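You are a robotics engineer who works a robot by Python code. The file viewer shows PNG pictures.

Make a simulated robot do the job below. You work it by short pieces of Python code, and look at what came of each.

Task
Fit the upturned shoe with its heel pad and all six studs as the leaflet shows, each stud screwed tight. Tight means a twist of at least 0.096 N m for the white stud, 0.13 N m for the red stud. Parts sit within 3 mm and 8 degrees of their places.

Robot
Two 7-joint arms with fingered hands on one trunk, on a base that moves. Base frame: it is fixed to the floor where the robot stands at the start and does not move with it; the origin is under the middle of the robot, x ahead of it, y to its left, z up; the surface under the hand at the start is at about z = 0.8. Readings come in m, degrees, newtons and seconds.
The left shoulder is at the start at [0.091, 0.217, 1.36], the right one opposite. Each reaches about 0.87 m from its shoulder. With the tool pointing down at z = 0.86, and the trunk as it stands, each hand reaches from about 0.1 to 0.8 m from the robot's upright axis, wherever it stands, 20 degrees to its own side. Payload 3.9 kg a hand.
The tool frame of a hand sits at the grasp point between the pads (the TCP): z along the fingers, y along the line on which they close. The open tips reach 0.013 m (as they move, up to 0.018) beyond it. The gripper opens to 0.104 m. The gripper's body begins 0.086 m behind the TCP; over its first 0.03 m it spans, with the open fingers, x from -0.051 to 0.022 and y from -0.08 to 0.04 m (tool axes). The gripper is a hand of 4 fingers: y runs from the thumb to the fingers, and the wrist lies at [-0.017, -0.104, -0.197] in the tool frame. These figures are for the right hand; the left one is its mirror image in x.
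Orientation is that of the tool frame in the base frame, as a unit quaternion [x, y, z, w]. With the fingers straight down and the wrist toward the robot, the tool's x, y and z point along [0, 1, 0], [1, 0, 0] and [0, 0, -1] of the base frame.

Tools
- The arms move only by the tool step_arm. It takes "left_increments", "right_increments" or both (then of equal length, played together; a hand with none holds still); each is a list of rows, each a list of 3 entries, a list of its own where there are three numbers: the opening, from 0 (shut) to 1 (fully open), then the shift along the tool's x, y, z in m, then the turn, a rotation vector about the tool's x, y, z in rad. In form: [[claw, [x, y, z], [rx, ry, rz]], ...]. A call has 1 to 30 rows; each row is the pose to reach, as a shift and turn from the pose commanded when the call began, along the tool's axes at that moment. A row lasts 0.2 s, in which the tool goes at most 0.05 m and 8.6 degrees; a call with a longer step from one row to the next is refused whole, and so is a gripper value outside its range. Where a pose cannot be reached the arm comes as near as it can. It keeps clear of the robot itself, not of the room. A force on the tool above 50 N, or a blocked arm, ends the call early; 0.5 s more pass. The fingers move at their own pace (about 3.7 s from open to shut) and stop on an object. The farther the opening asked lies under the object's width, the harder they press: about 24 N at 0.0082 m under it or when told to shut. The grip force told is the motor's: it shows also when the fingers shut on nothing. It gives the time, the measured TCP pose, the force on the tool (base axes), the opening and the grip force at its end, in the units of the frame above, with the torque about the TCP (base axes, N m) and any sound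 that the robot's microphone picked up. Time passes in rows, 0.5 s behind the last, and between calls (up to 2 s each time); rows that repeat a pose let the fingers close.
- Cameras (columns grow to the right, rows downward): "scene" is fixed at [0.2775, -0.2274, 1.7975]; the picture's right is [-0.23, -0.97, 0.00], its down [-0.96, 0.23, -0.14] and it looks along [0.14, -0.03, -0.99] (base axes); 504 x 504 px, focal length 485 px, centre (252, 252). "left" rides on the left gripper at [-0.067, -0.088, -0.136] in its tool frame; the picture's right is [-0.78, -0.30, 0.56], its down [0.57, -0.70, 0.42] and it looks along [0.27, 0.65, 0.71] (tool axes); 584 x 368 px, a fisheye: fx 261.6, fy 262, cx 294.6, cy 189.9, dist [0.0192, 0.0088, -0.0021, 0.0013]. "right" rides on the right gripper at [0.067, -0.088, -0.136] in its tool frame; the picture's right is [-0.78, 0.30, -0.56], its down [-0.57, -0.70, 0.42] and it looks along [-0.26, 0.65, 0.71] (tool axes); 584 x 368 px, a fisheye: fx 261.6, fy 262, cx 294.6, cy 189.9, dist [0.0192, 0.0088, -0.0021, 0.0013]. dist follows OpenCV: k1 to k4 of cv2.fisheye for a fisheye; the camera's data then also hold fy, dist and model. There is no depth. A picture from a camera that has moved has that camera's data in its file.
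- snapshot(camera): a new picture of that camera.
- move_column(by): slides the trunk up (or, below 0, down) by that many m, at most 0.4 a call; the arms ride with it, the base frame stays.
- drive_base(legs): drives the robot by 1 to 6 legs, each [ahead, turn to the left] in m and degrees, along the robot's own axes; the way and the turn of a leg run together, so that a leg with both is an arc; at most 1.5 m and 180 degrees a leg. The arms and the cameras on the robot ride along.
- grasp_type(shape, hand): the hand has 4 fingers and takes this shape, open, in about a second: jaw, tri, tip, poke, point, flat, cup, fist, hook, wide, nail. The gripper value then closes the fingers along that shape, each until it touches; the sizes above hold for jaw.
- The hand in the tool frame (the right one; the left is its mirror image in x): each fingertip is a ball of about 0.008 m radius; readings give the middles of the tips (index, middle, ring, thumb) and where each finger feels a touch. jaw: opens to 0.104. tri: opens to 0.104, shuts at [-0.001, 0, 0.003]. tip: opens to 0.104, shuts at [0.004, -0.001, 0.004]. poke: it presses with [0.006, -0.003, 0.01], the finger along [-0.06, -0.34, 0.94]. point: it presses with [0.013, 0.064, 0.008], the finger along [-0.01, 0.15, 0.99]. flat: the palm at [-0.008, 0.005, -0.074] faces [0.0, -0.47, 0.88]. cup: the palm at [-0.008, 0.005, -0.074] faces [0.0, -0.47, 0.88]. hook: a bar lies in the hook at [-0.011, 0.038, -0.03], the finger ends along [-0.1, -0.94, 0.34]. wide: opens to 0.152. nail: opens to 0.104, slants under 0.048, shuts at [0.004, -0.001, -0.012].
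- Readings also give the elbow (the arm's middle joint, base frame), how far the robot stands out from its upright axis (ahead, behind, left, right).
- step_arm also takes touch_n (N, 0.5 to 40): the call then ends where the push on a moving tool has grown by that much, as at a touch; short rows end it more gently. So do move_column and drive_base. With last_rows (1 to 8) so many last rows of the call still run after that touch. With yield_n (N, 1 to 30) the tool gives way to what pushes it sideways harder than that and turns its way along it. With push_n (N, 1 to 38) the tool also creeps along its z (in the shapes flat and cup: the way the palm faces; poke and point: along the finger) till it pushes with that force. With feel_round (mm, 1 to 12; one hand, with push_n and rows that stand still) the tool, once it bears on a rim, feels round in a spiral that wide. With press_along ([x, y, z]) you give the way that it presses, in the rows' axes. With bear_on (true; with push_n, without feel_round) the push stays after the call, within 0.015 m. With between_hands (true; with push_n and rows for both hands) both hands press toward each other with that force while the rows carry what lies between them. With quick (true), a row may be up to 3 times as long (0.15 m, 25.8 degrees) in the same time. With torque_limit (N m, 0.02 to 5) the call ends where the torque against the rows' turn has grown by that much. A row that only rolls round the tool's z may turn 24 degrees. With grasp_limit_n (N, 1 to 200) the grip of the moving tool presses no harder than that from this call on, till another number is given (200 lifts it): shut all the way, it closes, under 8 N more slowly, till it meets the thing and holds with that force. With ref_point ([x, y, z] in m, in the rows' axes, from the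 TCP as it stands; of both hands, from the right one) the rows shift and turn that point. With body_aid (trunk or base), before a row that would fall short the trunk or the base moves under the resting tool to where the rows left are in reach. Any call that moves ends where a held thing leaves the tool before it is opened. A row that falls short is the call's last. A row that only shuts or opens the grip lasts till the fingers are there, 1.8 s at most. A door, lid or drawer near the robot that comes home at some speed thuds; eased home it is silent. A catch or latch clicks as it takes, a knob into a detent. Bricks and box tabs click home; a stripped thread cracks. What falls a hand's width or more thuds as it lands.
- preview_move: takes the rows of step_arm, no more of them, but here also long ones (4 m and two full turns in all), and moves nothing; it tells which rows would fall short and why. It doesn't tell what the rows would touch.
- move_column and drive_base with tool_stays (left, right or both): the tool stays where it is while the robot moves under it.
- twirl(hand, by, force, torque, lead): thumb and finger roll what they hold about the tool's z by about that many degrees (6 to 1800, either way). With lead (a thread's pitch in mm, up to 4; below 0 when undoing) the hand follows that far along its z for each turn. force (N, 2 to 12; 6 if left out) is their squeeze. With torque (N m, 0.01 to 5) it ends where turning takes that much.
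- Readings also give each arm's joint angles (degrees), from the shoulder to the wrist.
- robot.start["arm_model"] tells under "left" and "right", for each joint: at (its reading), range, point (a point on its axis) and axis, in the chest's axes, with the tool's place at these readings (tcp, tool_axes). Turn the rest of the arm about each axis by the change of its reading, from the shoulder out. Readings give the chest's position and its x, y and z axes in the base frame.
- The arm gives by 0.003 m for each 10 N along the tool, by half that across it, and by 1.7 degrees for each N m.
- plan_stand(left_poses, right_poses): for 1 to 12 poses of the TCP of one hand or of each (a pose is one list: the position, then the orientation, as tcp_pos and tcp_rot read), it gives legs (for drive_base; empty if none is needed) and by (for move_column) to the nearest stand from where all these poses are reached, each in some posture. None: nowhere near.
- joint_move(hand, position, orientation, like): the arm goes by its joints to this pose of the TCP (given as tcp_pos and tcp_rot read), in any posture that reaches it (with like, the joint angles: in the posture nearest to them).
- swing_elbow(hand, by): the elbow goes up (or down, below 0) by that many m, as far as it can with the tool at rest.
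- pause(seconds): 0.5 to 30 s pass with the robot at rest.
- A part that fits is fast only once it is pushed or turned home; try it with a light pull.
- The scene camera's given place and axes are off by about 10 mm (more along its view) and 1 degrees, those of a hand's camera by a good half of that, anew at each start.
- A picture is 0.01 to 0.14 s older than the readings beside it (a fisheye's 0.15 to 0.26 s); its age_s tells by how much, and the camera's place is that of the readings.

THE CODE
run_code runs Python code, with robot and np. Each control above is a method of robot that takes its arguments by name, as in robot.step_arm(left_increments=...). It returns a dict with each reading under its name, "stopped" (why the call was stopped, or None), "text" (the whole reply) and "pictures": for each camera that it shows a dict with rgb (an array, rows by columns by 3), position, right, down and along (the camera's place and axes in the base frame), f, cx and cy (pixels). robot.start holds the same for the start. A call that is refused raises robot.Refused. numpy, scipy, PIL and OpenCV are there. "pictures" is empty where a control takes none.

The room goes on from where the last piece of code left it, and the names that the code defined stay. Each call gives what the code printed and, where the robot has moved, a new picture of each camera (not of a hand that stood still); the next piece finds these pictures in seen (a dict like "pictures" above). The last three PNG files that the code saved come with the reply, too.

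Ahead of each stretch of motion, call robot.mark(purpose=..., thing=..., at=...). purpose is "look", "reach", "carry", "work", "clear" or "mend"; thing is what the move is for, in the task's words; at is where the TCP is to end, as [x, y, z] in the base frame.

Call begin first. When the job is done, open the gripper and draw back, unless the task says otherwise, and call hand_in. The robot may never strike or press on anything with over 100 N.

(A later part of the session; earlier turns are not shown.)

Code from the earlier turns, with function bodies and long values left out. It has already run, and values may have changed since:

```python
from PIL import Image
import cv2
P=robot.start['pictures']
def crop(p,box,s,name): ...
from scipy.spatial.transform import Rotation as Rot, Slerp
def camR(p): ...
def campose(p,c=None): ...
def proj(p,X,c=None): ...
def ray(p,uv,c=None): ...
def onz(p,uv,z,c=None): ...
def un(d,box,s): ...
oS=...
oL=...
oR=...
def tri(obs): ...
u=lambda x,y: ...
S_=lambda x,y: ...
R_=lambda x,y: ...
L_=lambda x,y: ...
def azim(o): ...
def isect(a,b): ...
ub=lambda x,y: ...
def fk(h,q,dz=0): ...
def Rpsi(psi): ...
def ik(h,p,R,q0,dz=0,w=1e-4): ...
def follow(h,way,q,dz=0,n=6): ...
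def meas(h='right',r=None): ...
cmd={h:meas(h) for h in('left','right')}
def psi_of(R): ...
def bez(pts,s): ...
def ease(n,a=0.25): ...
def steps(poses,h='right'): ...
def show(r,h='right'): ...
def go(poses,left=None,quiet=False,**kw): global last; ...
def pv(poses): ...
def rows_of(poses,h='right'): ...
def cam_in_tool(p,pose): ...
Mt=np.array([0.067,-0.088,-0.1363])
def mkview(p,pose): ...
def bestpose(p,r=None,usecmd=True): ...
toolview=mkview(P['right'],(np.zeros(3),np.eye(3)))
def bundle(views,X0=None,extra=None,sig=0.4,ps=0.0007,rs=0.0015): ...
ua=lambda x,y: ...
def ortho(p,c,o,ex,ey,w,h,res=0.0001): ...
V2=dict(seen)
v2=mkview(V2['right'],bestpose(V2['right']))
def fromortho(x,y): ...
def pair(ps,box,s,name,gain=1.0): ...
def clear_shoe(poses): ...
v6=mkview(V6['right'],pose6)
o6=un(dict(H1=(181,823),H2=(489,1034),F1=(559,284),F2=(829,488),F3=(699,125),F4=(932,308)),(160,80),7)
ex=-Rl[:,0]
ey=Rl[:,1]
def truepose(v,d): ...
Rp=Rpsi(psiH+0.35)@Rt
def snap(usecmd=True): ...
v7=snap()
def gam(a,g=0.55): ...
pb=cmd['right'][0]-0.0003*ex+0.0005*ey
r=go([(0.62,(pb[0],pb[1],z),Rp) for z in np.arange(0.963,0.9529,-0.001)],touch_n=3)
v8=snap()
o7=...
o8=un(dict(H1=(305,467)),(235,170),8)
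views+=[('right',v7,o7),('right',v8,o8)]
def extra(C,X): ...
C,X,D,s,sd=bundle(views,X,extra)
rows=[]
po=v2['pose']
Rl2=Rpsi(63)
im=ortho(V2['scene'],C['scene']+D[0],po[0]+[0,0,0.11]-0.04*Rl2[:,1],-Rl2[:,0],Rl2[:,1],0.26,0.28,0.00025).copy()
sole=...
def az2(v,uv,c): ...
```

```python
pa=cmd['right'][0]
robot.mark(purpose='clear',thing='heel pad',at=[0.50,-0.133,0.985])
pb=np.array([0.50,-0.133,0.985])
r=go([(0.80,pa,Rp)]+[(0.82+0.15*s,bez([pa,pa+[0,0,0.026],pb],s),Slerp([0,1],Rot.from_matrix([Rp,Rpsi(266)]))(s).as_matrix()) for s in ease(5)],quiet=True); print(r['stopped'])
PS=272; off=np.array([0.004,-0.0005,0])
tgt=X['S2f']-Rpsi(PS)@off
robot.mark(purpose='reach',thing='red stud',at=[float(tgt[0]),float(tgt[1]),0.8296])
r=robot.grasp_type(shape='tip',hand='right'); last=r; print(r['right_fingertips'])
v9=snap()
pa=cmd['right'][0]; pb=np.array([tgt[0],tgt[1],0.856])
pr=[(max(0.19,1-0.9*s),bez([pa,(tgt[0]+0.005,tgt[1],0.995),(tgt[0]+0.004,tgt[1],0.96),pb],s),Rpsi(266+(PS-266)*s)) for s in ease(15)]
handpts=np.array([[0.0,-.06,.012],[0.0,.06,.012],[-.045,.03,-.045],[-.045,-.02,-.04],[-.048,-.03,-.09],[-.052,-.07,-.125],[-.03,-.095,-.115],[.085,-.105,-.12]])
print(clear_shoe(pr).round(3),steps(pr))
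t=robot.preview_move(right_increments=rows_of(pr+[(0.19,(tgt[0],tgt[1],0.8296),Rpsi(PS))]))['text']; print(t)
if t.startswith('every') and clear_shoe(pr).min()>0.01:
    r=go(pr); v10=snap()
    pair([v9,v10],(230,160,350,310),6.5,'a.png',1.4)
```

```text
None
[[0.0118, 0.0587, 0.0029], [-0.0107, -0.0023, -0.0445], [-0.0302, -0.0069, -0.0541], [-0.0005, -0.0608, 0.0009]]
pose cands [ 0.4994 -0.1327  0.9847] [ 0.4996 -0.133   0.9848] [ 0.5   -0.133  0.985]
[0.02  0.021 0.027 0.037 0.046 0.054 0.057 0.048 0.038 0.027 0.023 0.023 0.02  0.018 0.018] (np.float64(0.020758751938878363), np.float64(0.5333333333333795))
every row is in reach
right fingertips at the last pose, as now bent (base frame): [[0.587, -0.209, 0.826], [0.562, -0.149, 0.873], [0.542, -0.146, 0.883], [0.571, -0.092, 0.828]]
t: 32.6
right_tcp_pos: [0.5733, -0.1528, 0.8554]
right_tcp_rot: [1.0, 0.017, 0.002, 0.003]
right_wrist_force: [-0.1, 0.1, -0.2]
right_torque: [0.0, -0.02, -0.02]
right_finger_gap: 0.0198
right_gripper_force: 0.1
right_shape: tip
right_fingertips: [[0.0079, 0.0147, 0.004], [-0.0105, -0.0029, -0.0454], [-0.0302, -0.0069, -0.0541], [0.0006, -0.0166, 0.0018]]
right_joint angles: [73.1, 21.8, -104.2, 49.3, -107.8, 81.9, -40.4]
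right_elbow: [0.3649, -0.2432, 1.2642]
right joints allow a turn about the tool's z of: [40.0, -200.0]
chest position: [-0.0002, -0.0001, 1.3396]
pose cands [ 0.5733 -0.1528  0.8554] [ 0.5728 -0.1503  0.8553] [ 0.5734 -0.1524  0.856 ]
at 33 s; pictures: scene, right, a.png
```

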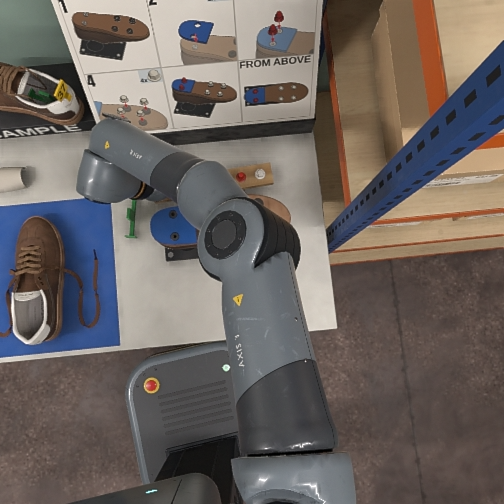

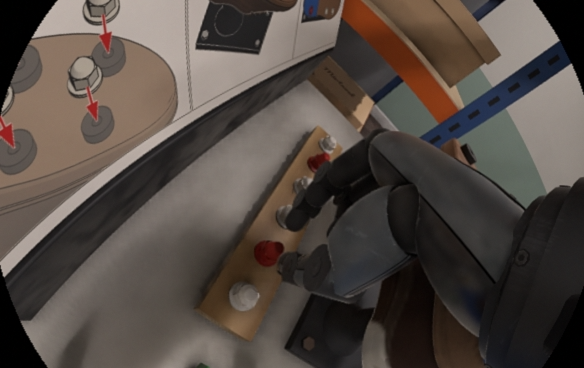

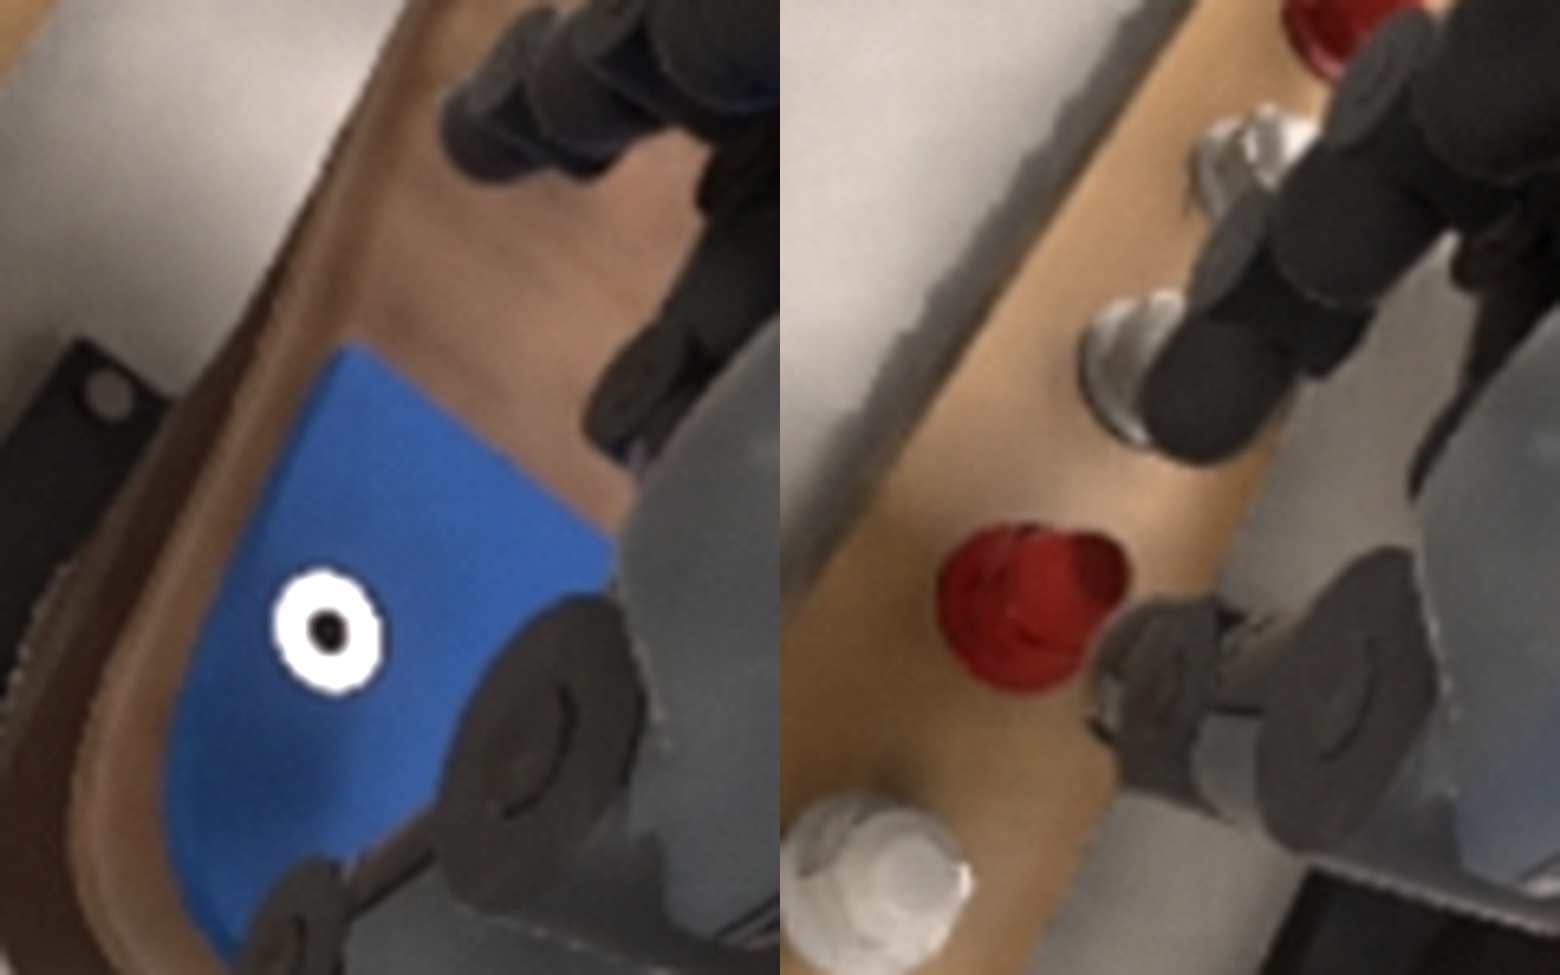

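```python
def drawpts(im,v,c,box,s,pts,col,closed=True):
    uv=(proj(v,pts,c)+.5-np.array(box[:2]))*s
    cv2.polylines(im,[np.round(uv*8).astype(np.int32)],closed,col,1,cv2.LINE_AA,3)
def circ(c,r,n=48,a0=0,R=np.eye(3)):
    a=np.radians(a0)+np.arange(n)*2*np.pi/n; return np.array(c)+np.c_[r*np.cos(a),r*np.sin(a),0*a]@R.T
def cropim(v,box,s,gain=1.4):
    return np.clip(np.array(Image.fromarray(v['rgb']).crop(box).resize((int((box[2]-box[0])*s),int((box[3]-box[1])*s)),Image.LANCZOS))*gain,0,255).astype(np.uint8)
def drawstud(im,v,c,box,s,f,red,a0=-93.5,R=np.eye(3),col=(0,255,0)):
    up=R[:,2]
    drawpts(im,v,c,box,s,circ(f,0.01,R=R),col); drawpts(im,v,c,box,s,circ(f-0.002*up,0.01,R=R),col)
    drawpts(im,v,c,box,s,circ(f+0.008*up,0.0081,6,a0,R),(0,255,255))
    drawpts(im,v,c,box,s,circ(f+(0.0185 if red else 0.0118)*up,0.004 if red else 0.0045,R=R),col)
box=(220,195,310,320); im=cropim(v10,box,9,1.7); raw=im.copy()
for i in (1,2,3): drawstud(im,v10,C['right'],box,9,X['S%df'%i],i==2)
Image.fromarray(np.hstack([raw,im])).save('a.png')
pair([v10],(0,0,200,180),5,'b.png',1.2)
```

```text
at 33 s; pictures: a.png, b.png
```

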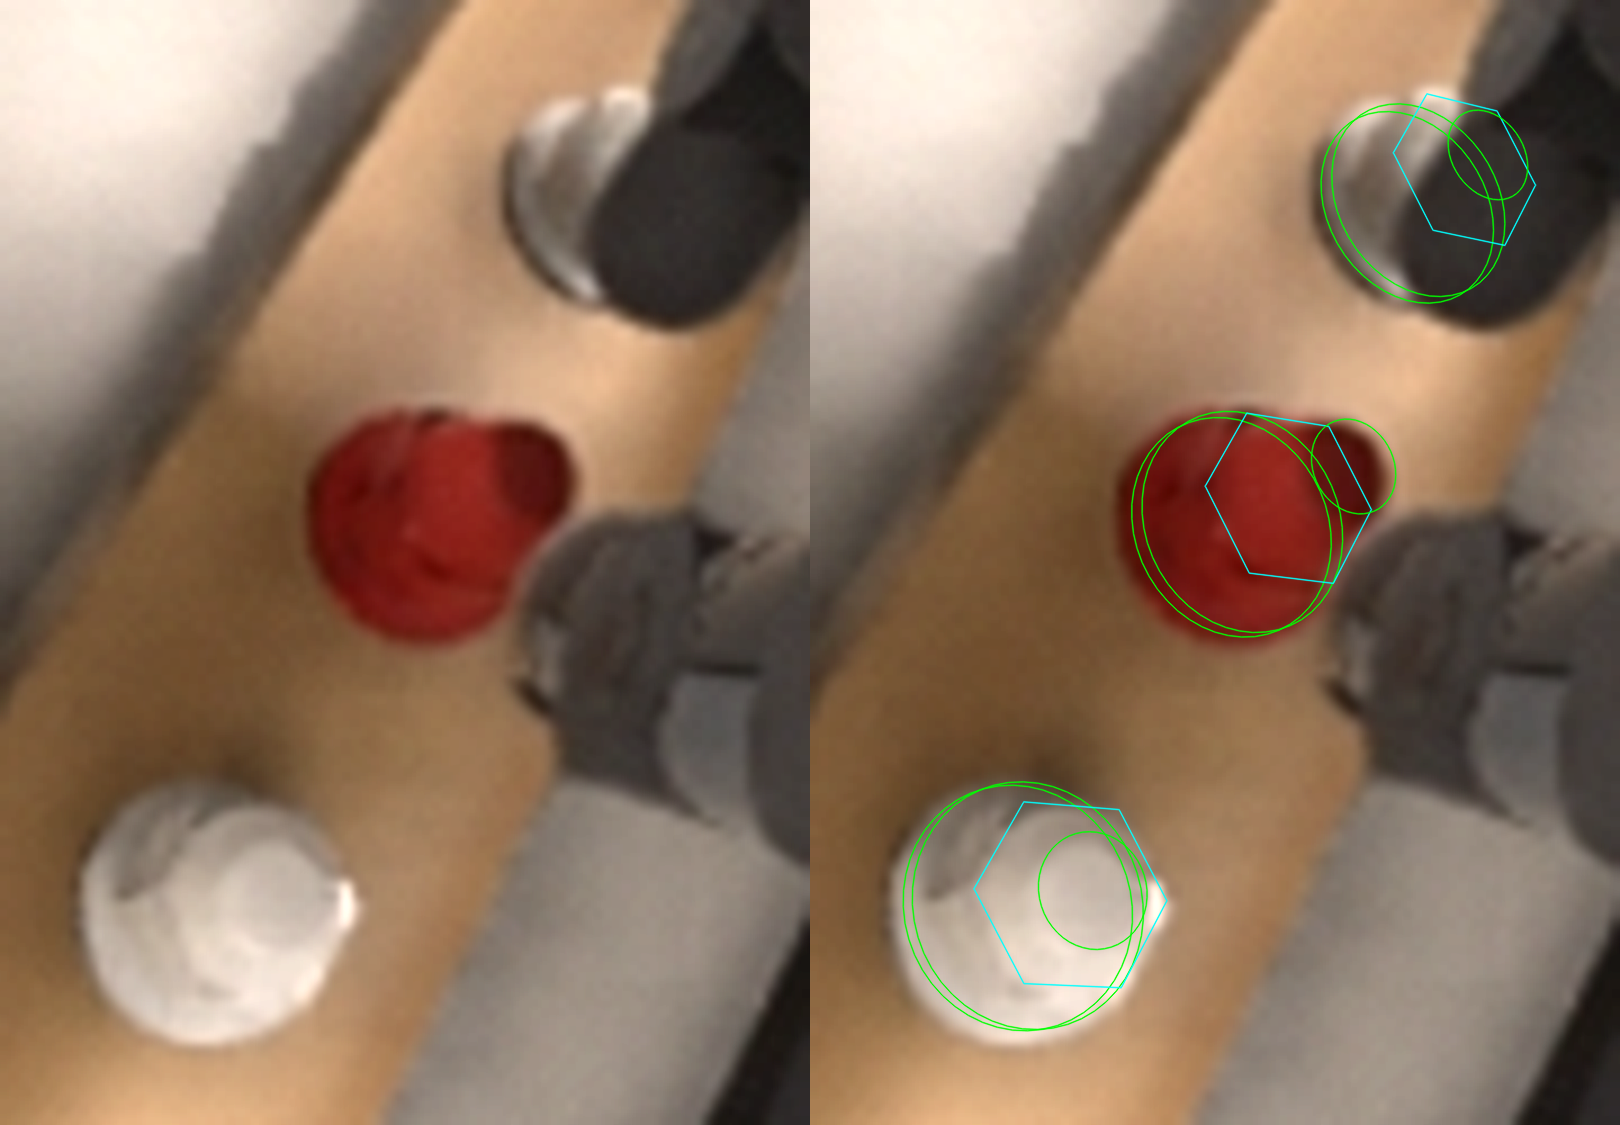

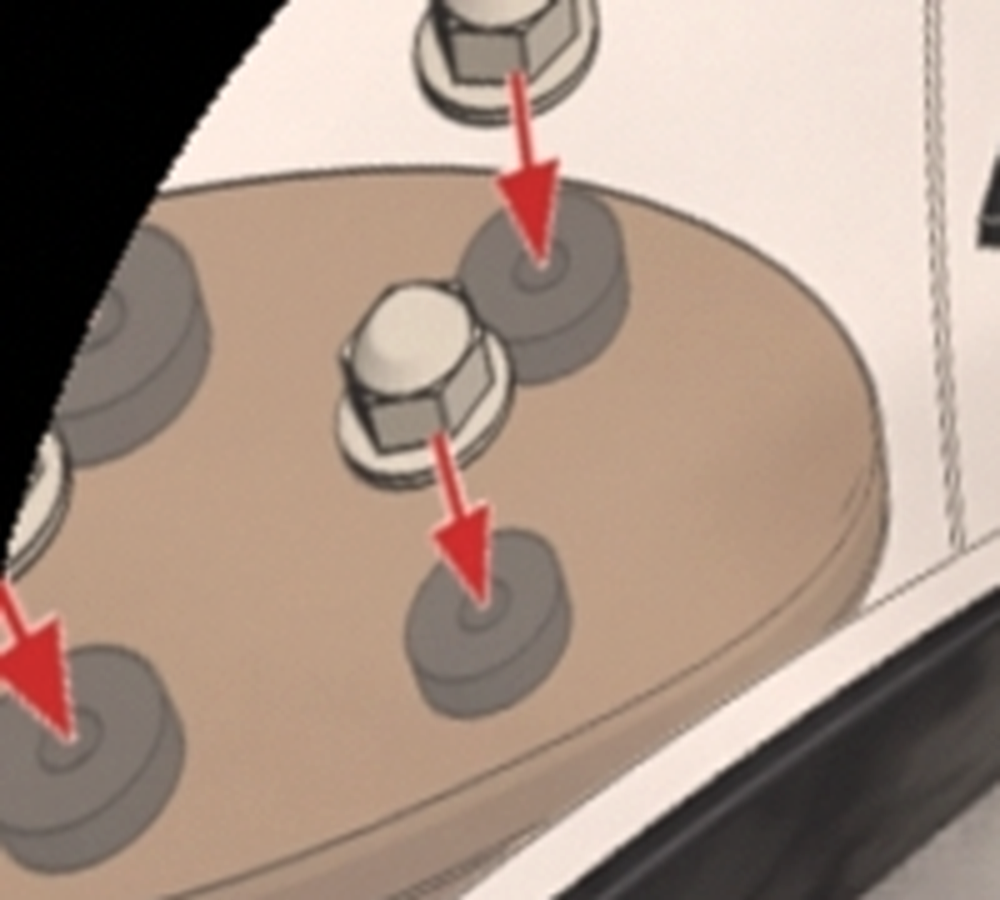

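```python
Rs=Rpsi(PS); xy=np.array([0.5739,-0.1528])
r=go([(0.19,(*xy,z),Rs) for z in [0.852,0.847,0.842,0.837,0.833,0.830,0.8286]],touch_n=3)
if not r['stopped']:
    r=go([(0.0,(*xy,0.8286),Rs)],grasp_limit_n=9)
    v11=snap(); pair([v10,v11],(240,195,330,320),9,'a.png',1.7)
```

```text
t: 34.7
right_tcp_pos: [0.5735, -0.1522, 0.8313]
right_tcp_rot: [1.0, 0.016, 0.002, 0.002]
right_wrist_force: [-0.2, -0.2, -0.8]
right_torque: [-0.01, 0.01, 0.01]
right_finger_gap: 0.0186
right_gripper_force: 0.2
right_shape: tip
right_fingertips: [[0.0082, 0.0176, 0.0043], [-0.0105, -0.0029, -0.0454], [-0.0302, -0.0069, -0.0541], [0.0006, -0.0172, 0.0026]]
right_joint angles: [70.1, 17.9, -104.5, 42.4, -108.5, 79.6, -42.1]
right_elbow: [0.3573, -0.2254, 1.2452]
right joints allow a turn about the tool's z of: [30.0, -200.0]
chest position: [-0.0003, -0.0002, 1.3395]
stopped in row 7 (right hand): the force on the tool changed by as much as was asked; the commanded pose now lies on the row's line, as far along as the tool got
at 35 s; pictures: scene, right
```

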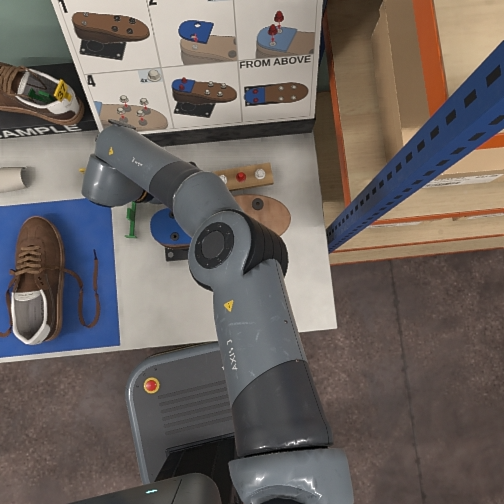

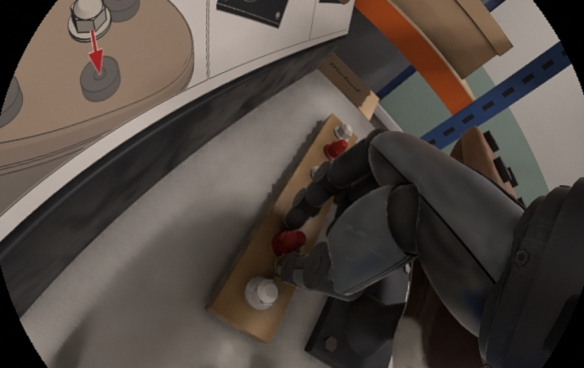

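```python
cmd['right']=(np.array([*xy,0.831]),Rs)
v11=snap()
box=(240,195,330,320); im=cropim(v11,box,9,2.0); raw=im.copy()
for i in (1,2): drawstud(im,v11,C['right'],box,9,X['S%df'%i],i==2)
def drawtips(im,v,box,s,r=None):
    for t in np.array((r or last)['right_fingertips'])[[0,3]]:
        uv=(proj(toolview,t,C['right'])[0]+.5-box[:2])*s; cv2.circle(im,(int(uv[0]),int(uv[1])),3,(255,255,0),-1); cv2.circle(im,(int(uv[0]),int(uv[1])),int(s*261.6*0.0065/np.linalg.norm(t-Mt)),(255,255,0),1)
drawtips(im,v11,box,9)
Image.fromarray(np.hstack([raw,im])).save('a.png')
pair([v11],(300,100,584,368),4,'b.png',2.0)
```

```text
pose cands [ 0.5735 -0.1522  0.8313] [ 0.573  -0.1504  0.8305] [ 0.5739 -0.1528  0.831 ]
at 35 s; pictures: a.png, b.png
```

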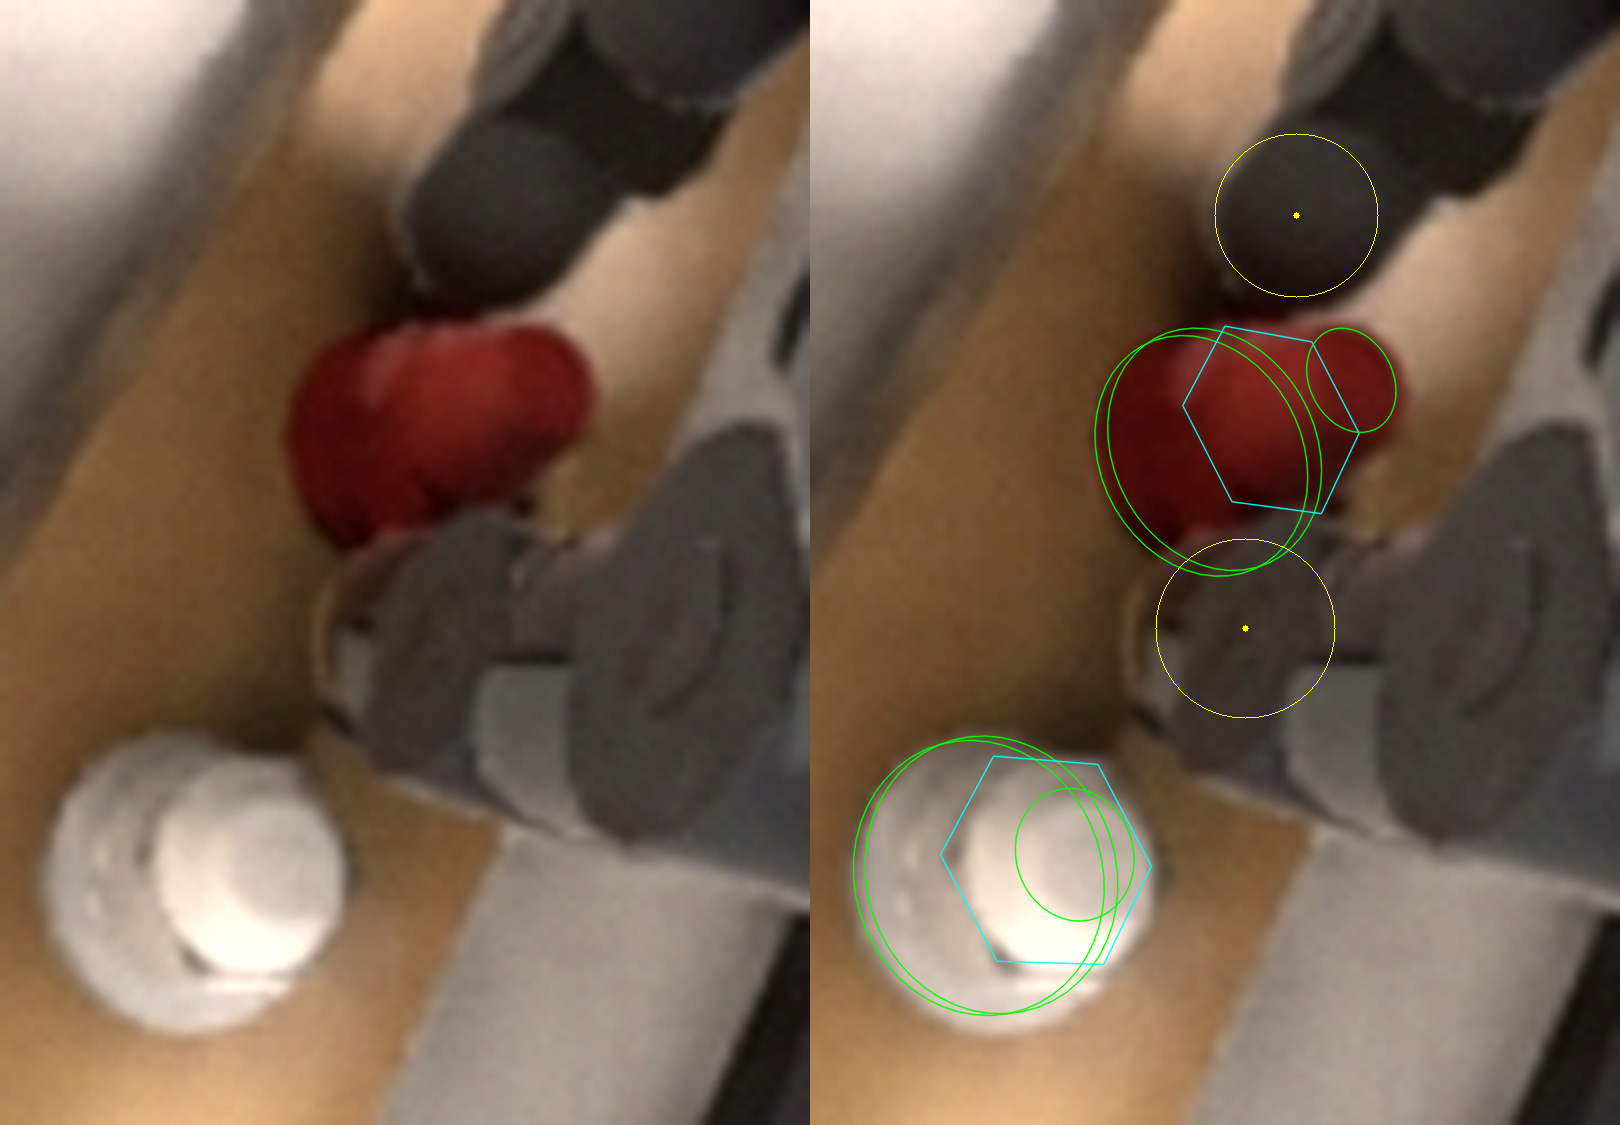

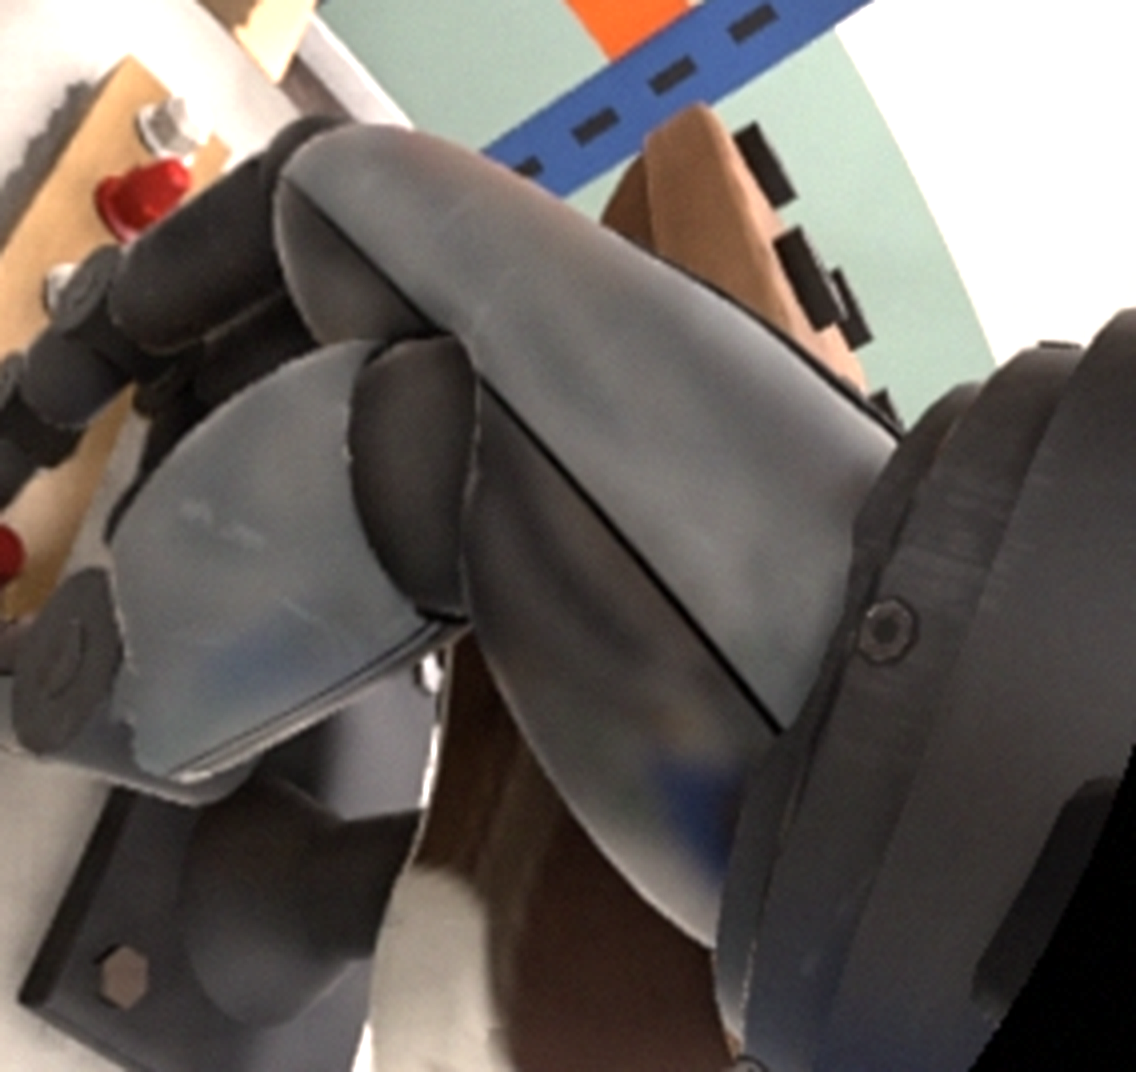

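```python
r=go([(0.0,(*xy,0.8304),Rs)],grasp_limit_n=9)
v12=snap(); pair([v11,v12],(240,195,330,320),9,'a.png',2.0)
```

```text
t: 36.0
right_tcp_pos: [0.574, -0.1517, 0.8282]
right_tcp_rot: [1.0, 0.016, 0.002, 0.002]
right_wrist_force: [0.0, 0.2, 1.4]
right_torque: [0.02, 0.0, -0.03]
right_finger_gap: 0.0133
right_gripper_force: 8.6
right_shape: tip
right_fingertips: [[0.0082, 0.0111, 0.004], [-0.0112, -0.0031, -0.0517], [-0.0295, -0.007, -0.0597], [-0.0012, -0.0141, 0.0028]]
right_touch: [[0.0054, 0.0056, 0.0046], -, -, [0.0023, -0.0097, 0.0044]]
right_joint angles: [70.0, 17.8, -104.5, 42.1, -108.5, 79.5, -42.2]
right_elbow: [0.3561, -0.2288, 1.243]
right joints allow a turn about the tool's z of: [20.0, -200.0]
chest position: [-0.0004, -0.0001, 1.3396]
pose cands [ 0.574  -0.1517  0.8282] [ 0.5731 -0.1514  0.8288] [ 0.5739 -0.1528  0.8304]
at 36 s; pictures: scene, right, a.png
```

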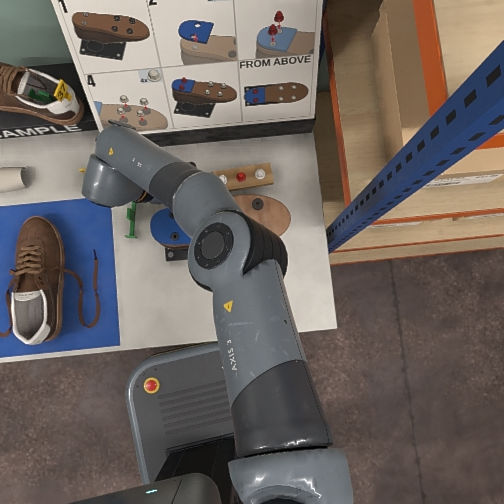

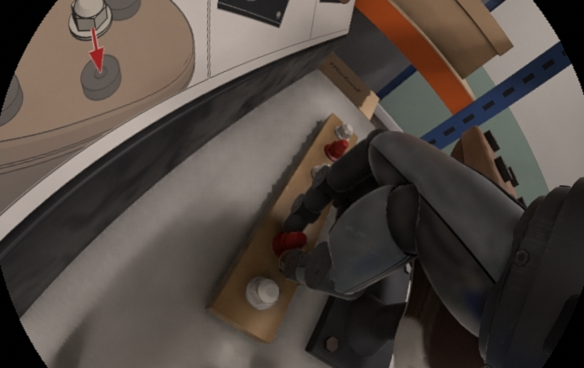

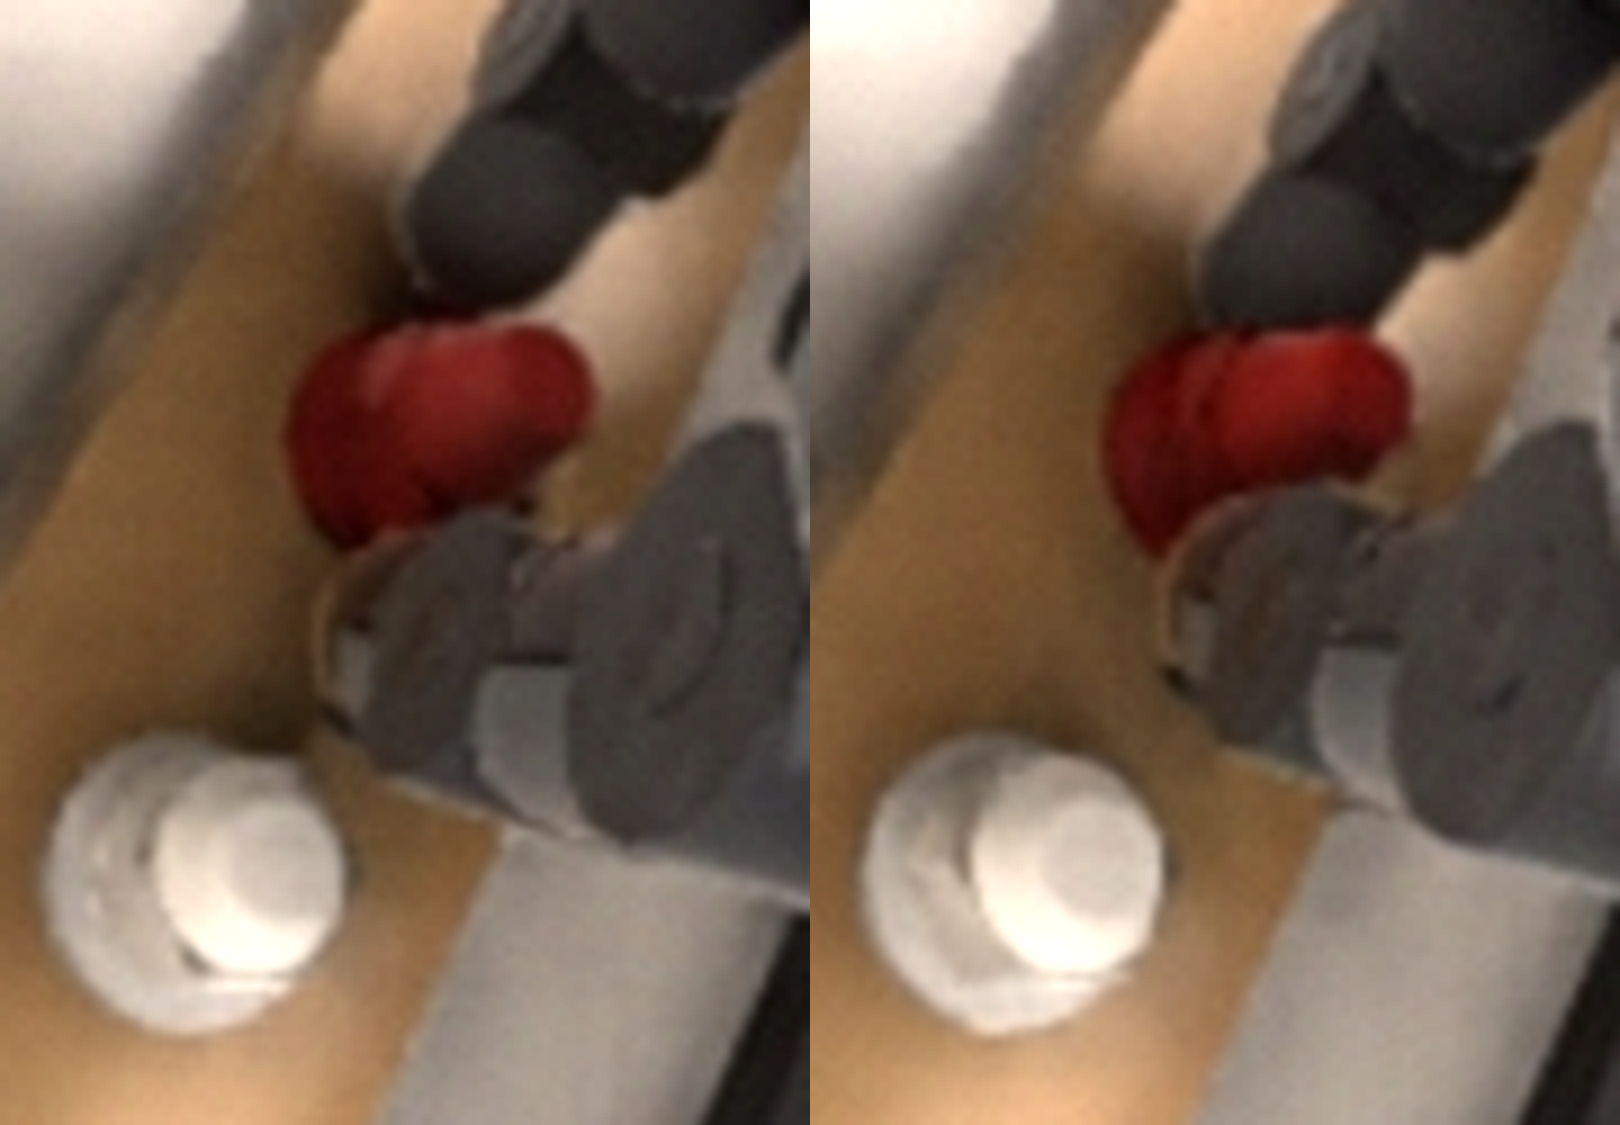

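```python
cmd['right']=(np.array([*xy,0.8293]),Rs)
off=np.array([0.004,-0.0018,0])
def path_rows(pts,vmax=0.03,acc=0.005,v0=0.003,v1=0.003):
    pts=np.array(pts); L=np.r_[0,np.cumsum(np.linalg.norm(np.diff(pts,axis=0),axis=1))]
    for n in range(2,31):
        k=np.arange(n); v=np.minimum(np.minimum(v0+acc*k,v1+acc*(n-1-k)),vmax)
        if v.sum()>=L[-1]: break
    s=np.cumsum(v)/v.sum()
    return [np.array([np.interp(x*L[-1],L,pts[:,j]) for j in range(3)]) for x in s],s
def carry_path(pa,pb):
    p1=pa+[0,0,0.06]
    return [pa]+[bez([p1,(pa[0],pa[1],1.0),(pa[0]*0.6+pb[0]*0.4,pa[1]*0.5+pb[1]*0.5,1.025),(pb[0],pb[1],1.02),pb],s) for s in np.linspace(0,1,60)]
tgt=X['H2']-Rs@off; pb=np.array([tgt[0],tgt[1],0.988]); pa=cmd['right'][0]
pts,s_=path_rows(carry_path(pa,pb))
pr=[(0.0,p,Rs) for p in pts]; print(np.array(pts))
handpts[0]=[0.004,0,0.024]; handpts[1]=[-0.009,-0.014,0.012]
print(clear_shoe(pr).round(3))
robot.mark(purpose='carry',thing='red stud',at=[float(tgt[0]),float(tgt[1]),0.970])
t=robot.preview_move(right_increments=rows_of(pr))['text']; print(t)
if t.startswith('every') and clear_shoe(pr).min()>0.01:
    r=go(pr); v13=snap(); pair([v12,v13],(240,195,330,320),9,'a.png',1.7)
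```

```text
[[ 0.5739 -0.1528  0.832 ]
 [ 0.5739 -0.1528  0.8393]
 [ 0.5739 -0.1528  0.8512]
 [ 0.5739 -0.1528  0.8676]
 [ 0.5739 -0.1528  0.8886]
 [ 0.5728 -0.1525  0.9141]
 [ 0.5686 -0.1516  0.941 ]
 [ 0.5596 -0.1496  0.9667]
 [ 0.5442 -0.1464  0.9889]
 [ 0.5223 -0.142   1.0045]
 [ 0.4982 -0.1374  1.0112]
 [ 0.4776 -0.1337  1.0106]
 [ 0.4624 -0.131   1.0053]
 [ 0.4538 -0.1296  0.9975]
 [ 0.4512 -0.1292  0.9907]
 [ 0.4509 -0.1291  0.988 ]]
[0.018 0.018 0.018 0.019 0.022 0.021 0.033 0.044 0.037 0.035 0.034 0.034 0.028 0.02  0.014 0.011]
every row is in reach
right fingertips at the last pose, as now bent (base frame): [[0.459, -0.139, 0.984], [0.439, -0.126, 1.039], [0.42, -0.123, 1.047], [0.449, -0.113, 0.985]]
t: 39.7
right_tcp_pos: [0.4486, -0.1278, 0.9887]
right_tcp_rot: [1.0, 0.017, -0.001, 0.001]
right_wrist_force: [-0.1, -0.5, 0.3]
right_torque: [0.0, 0.01, 0.04]
right_finger_gap: 0.0132
right_gripper_force: 9.3
right_shape: tip
right_fingertips: [[0.0082, 0.0111, 0.004], [-0.0112, -0.0021, -0.0567], [-0.0301, -0.0055, -0.0634], [-0.0012, -0.0141, 0.0028]]
right_touch: [[0.0049, 0.0056, 0.0048], -, -, [0.0022, -0.009, 0.0017]]
right_joint angles: [86.2, 40.9, -101.8, 96.3, -101.6, 96.0, -18.0]
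right_elbow: [0.3659, -0.3101, 1.3623]
right joints allow a turn about the tool's z of: [210.0, -210.0]
chest position: [-0.0003, -0.0001, 1.3396]
pose cands [ 0.4486 -0.1278  0.9887] [ 0.4496 -0.1268  0.9882] [ 0.4509 -0.1291  0.988 ]
at 40 s; pictures: scene, right, a.png
```

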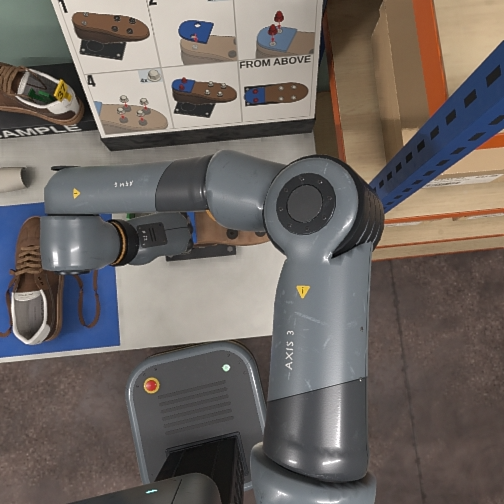

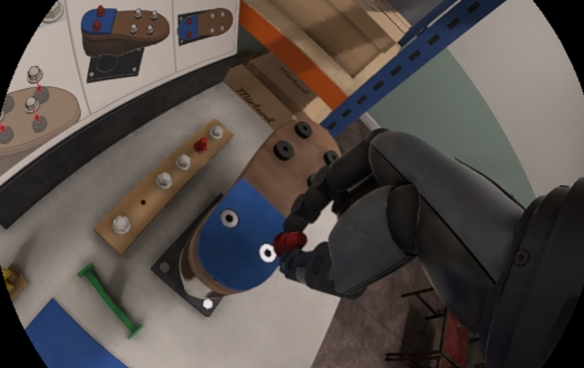

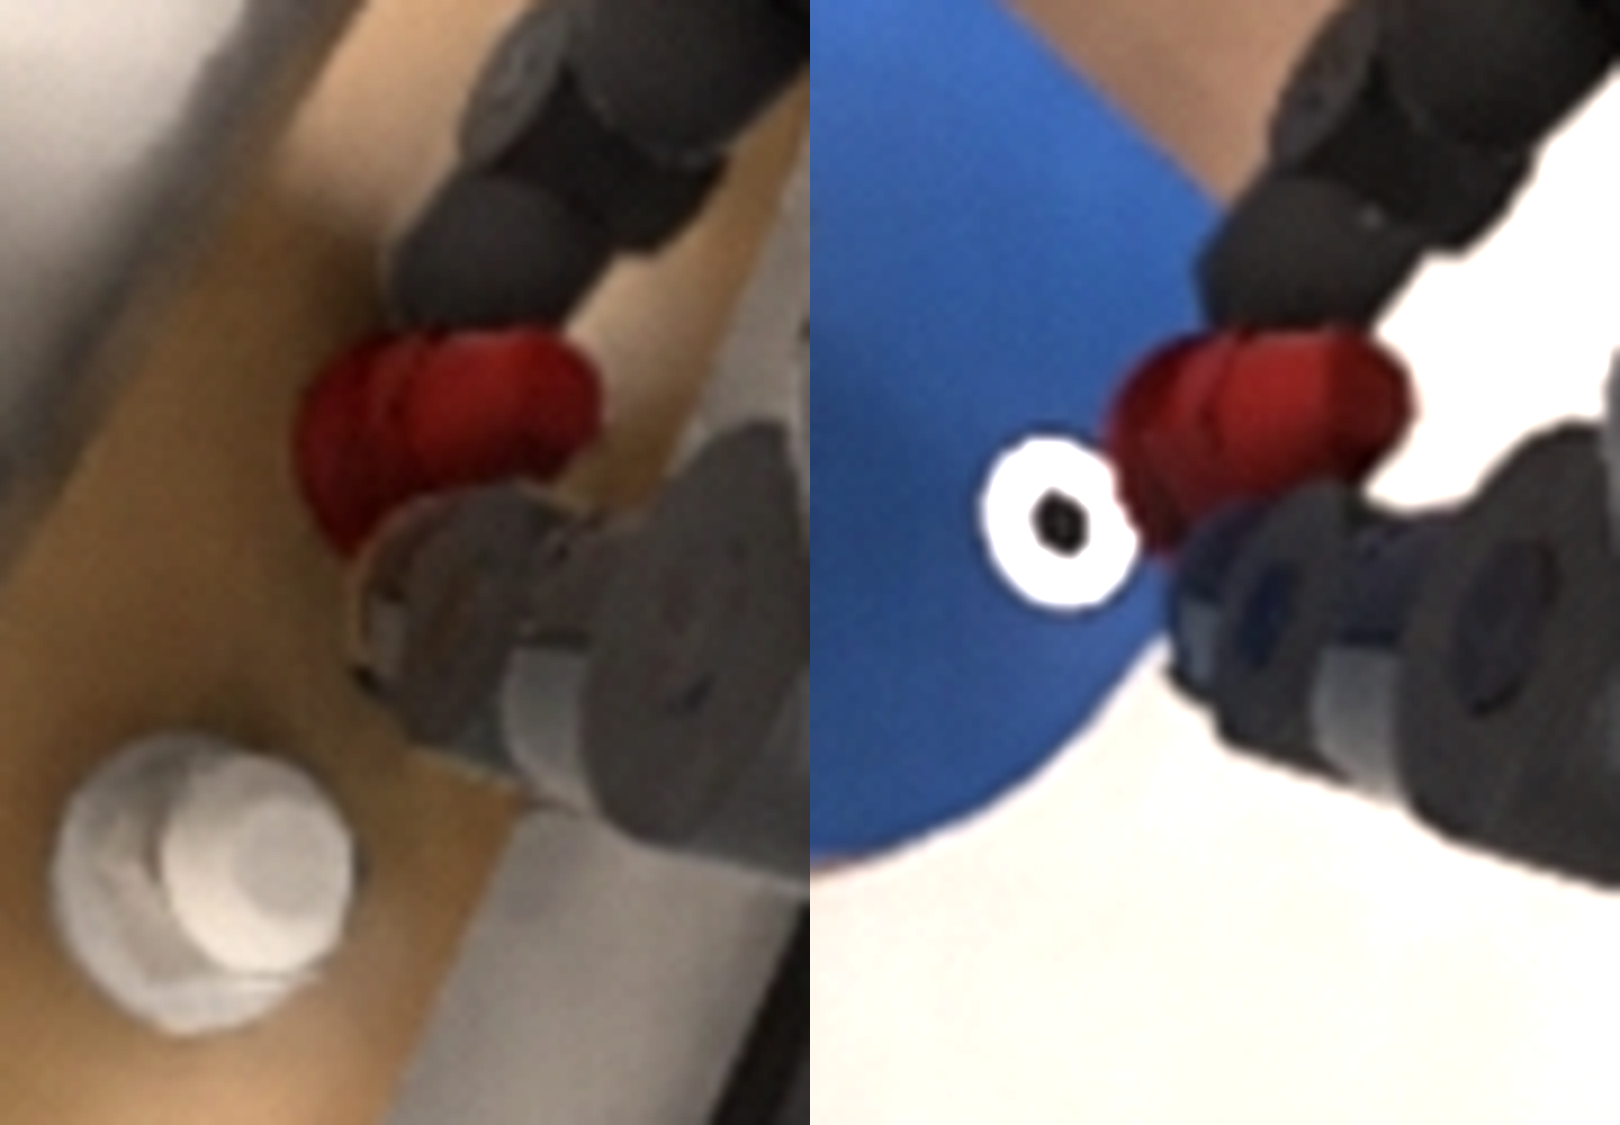

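```python
EX=np.array([-1.,0,0]); EY=np.array([0,-1.,0])
def tile(v,c,o,radii,lab,gain=1.5,w=0.036):
    a=np.clip(ortho(v,c,np.array(o),EX,EY,w,w,0.0001)*gain,0,255).astype(np.uint8).copy(); m=a.shape[0]//2
    for r_ in radii:
        for k in range(0,360,30): cv2.ellipse(a,(m,m),(int(r_*1e4),)*2,0,k-7,k+7,(0,255,0),1,cv2.LINE_AA)
    cv2.drawMarker(a,(m,m),(0,255,0),cv2.MARKER_CROSS,10,1); cv2.putText(a,lab,(3,16),0,0.55,(255,255,0),1); return a
def sheet(ts,name,nc=4):
    ts=list(ts)
    while len(ts)%nc: ts.append(ts[0]*0)
    Image.fromarray(np.vstack([np.hstack(ts[i:i+nc]) for i in range(0,len(ts),nc)])).save(name)
def inhand(v,q): return v['pose'][0]+v['pose'][1]@np.array(q)
c=C['right']; v=v13
sheet([tile(v,c,X['H1'],[.0028,.007],'H1',1),tile(v,c,X['H2'],[.0028,.007],'H2',1),tile(v,c,X['F1'],[.0028,.0105],'F1',2),tile(v,c,X['F3'],[.0028,.0105],'F3',2),
 tile(v,c,X['S1f'],[.0105],'S1'),tile(v,c,X['S2f']-[0,0,.002],[.003],'S2h'),tile(v,c,X['S4f'],[.0105],'S4'),tile(v,c,X['S6f'],[.0105],'S6'),
 tile(v,c,inhand(v,[.004,-.0018,.012]),[.0105],'flange',2),tile(v,c,inhand(v,[.004,-.0018,-.0082]),[.004],'top',2),tile(v12,c,inhand(v12,[.004,-.0018,.012]),[.0105],'flange12',2.5),tile(v12,c,X['S1f']-[0,0,.002],[.0105],'S1 12',1.7)],'a.png')
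```

```text
at 40 s; pictures: a.png
```

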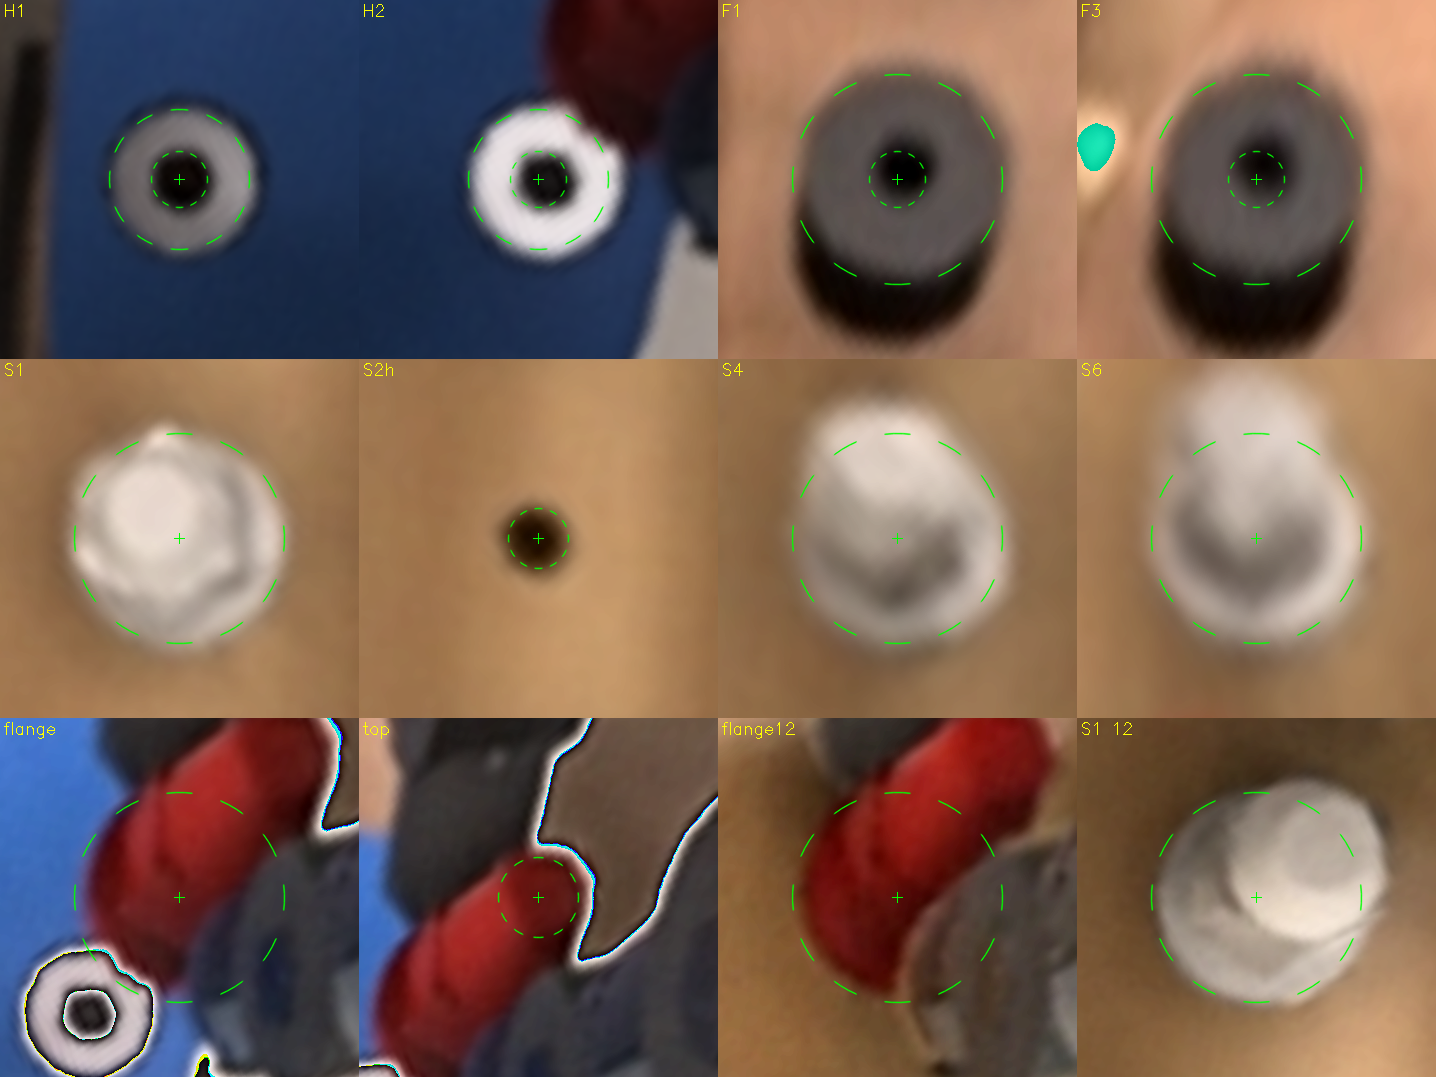

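```python
def tile(v,c,o,radii,lab,gain=1.5,w=0.036):
    a=np.clip(ortho(v,c,np.array(o),EX,EY,w+1e-6,w+1e-6,0.0001)*float(gain),0,255).astype(np.uint8).copy(); m=a.shape[0]//2
    for r_ in radii:
        for k in range(0,360,30): cv2.ellipse(a,(m,m),(int(r_*1e4),)*2,0,k-7,k+7,(0,255,0),1,cv2.LINE_AA)
    cv2.drawMarker(a,(m,m),(0,255,0),cv2.MARKER_CROSS,10,1); cv2.putText(a,lab,(3,16),0,0.55,(255,255,0),1); return a
cmd['right']=(v13['pose'][0]+[0.0008,-0.0002,0],Rs)
off=np.array([0.0033,-0.0014,0]); xy=(X['H2']-Rs@off)[:2]; print(cmd['right'][0],xy)
r=go([(0.0,(*xy,z),Rs) for z in [0.985,0.981,0.978,0.976]+list(np.arange(0.975,0.9629,-0.001))],touch_n=2)
cmd['right']=(np.array([*xy,r['right_tcp_pos'][2]]),Rs)
v14=snap(); pair([v13,v14],(240,195,330,320),9,'a.png',1.7)
```

```text
[ 0.4505 -0.1281  0.9883] [ 0.4516 -0.1287]
t: 42.8
right_tcp_pos: [0.4506, -0.1285, 0.9683]
right_tcp_rot: [1.0, 0.017, -0.001, 0.001]
right_wrist_force: [0.4, 2.0, 0.7]
right_torque: [-0.05, 0.02, 0.01]
right_finger_gap: 0.0114
right_gripper_force: 8.9
right_shape: tip
right_fingertips: [[0.0078, 0.0107, 0.0041], [-0.0112, -0.0021, -0.0567], [-0.0301, -0.0055, -0.0634], [-0.0014, -0.0136, 0.0026]]
right_touch: [[0.0055, 0.0068, 0.0043], -, -, [0.002, -0.0079, 0.003]]
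right_joint angles: [84.5, 39.3, -102.7, 94.1, -103.0, 94.5, -18.0]
right_elbow: [0.3679, -0.3075, 1.35]
right joints allow a turn about the tool's z of: [210.0, -210.0]
chest position: [-0.0003, 0.0003, 1.3396]
stopped in row 13 (right hand): the force on the tool changed by as much as was asked; the commanded pose now lies on the row's line, as far along as the tool got
pose cands [ 0.4506 -0.1285  0.9683] [ 0.4513 -0.1273  0.9686] [ 0.4516 -0.1287  0.9683]
at 43 s; pictures: scene, right, a.png
```

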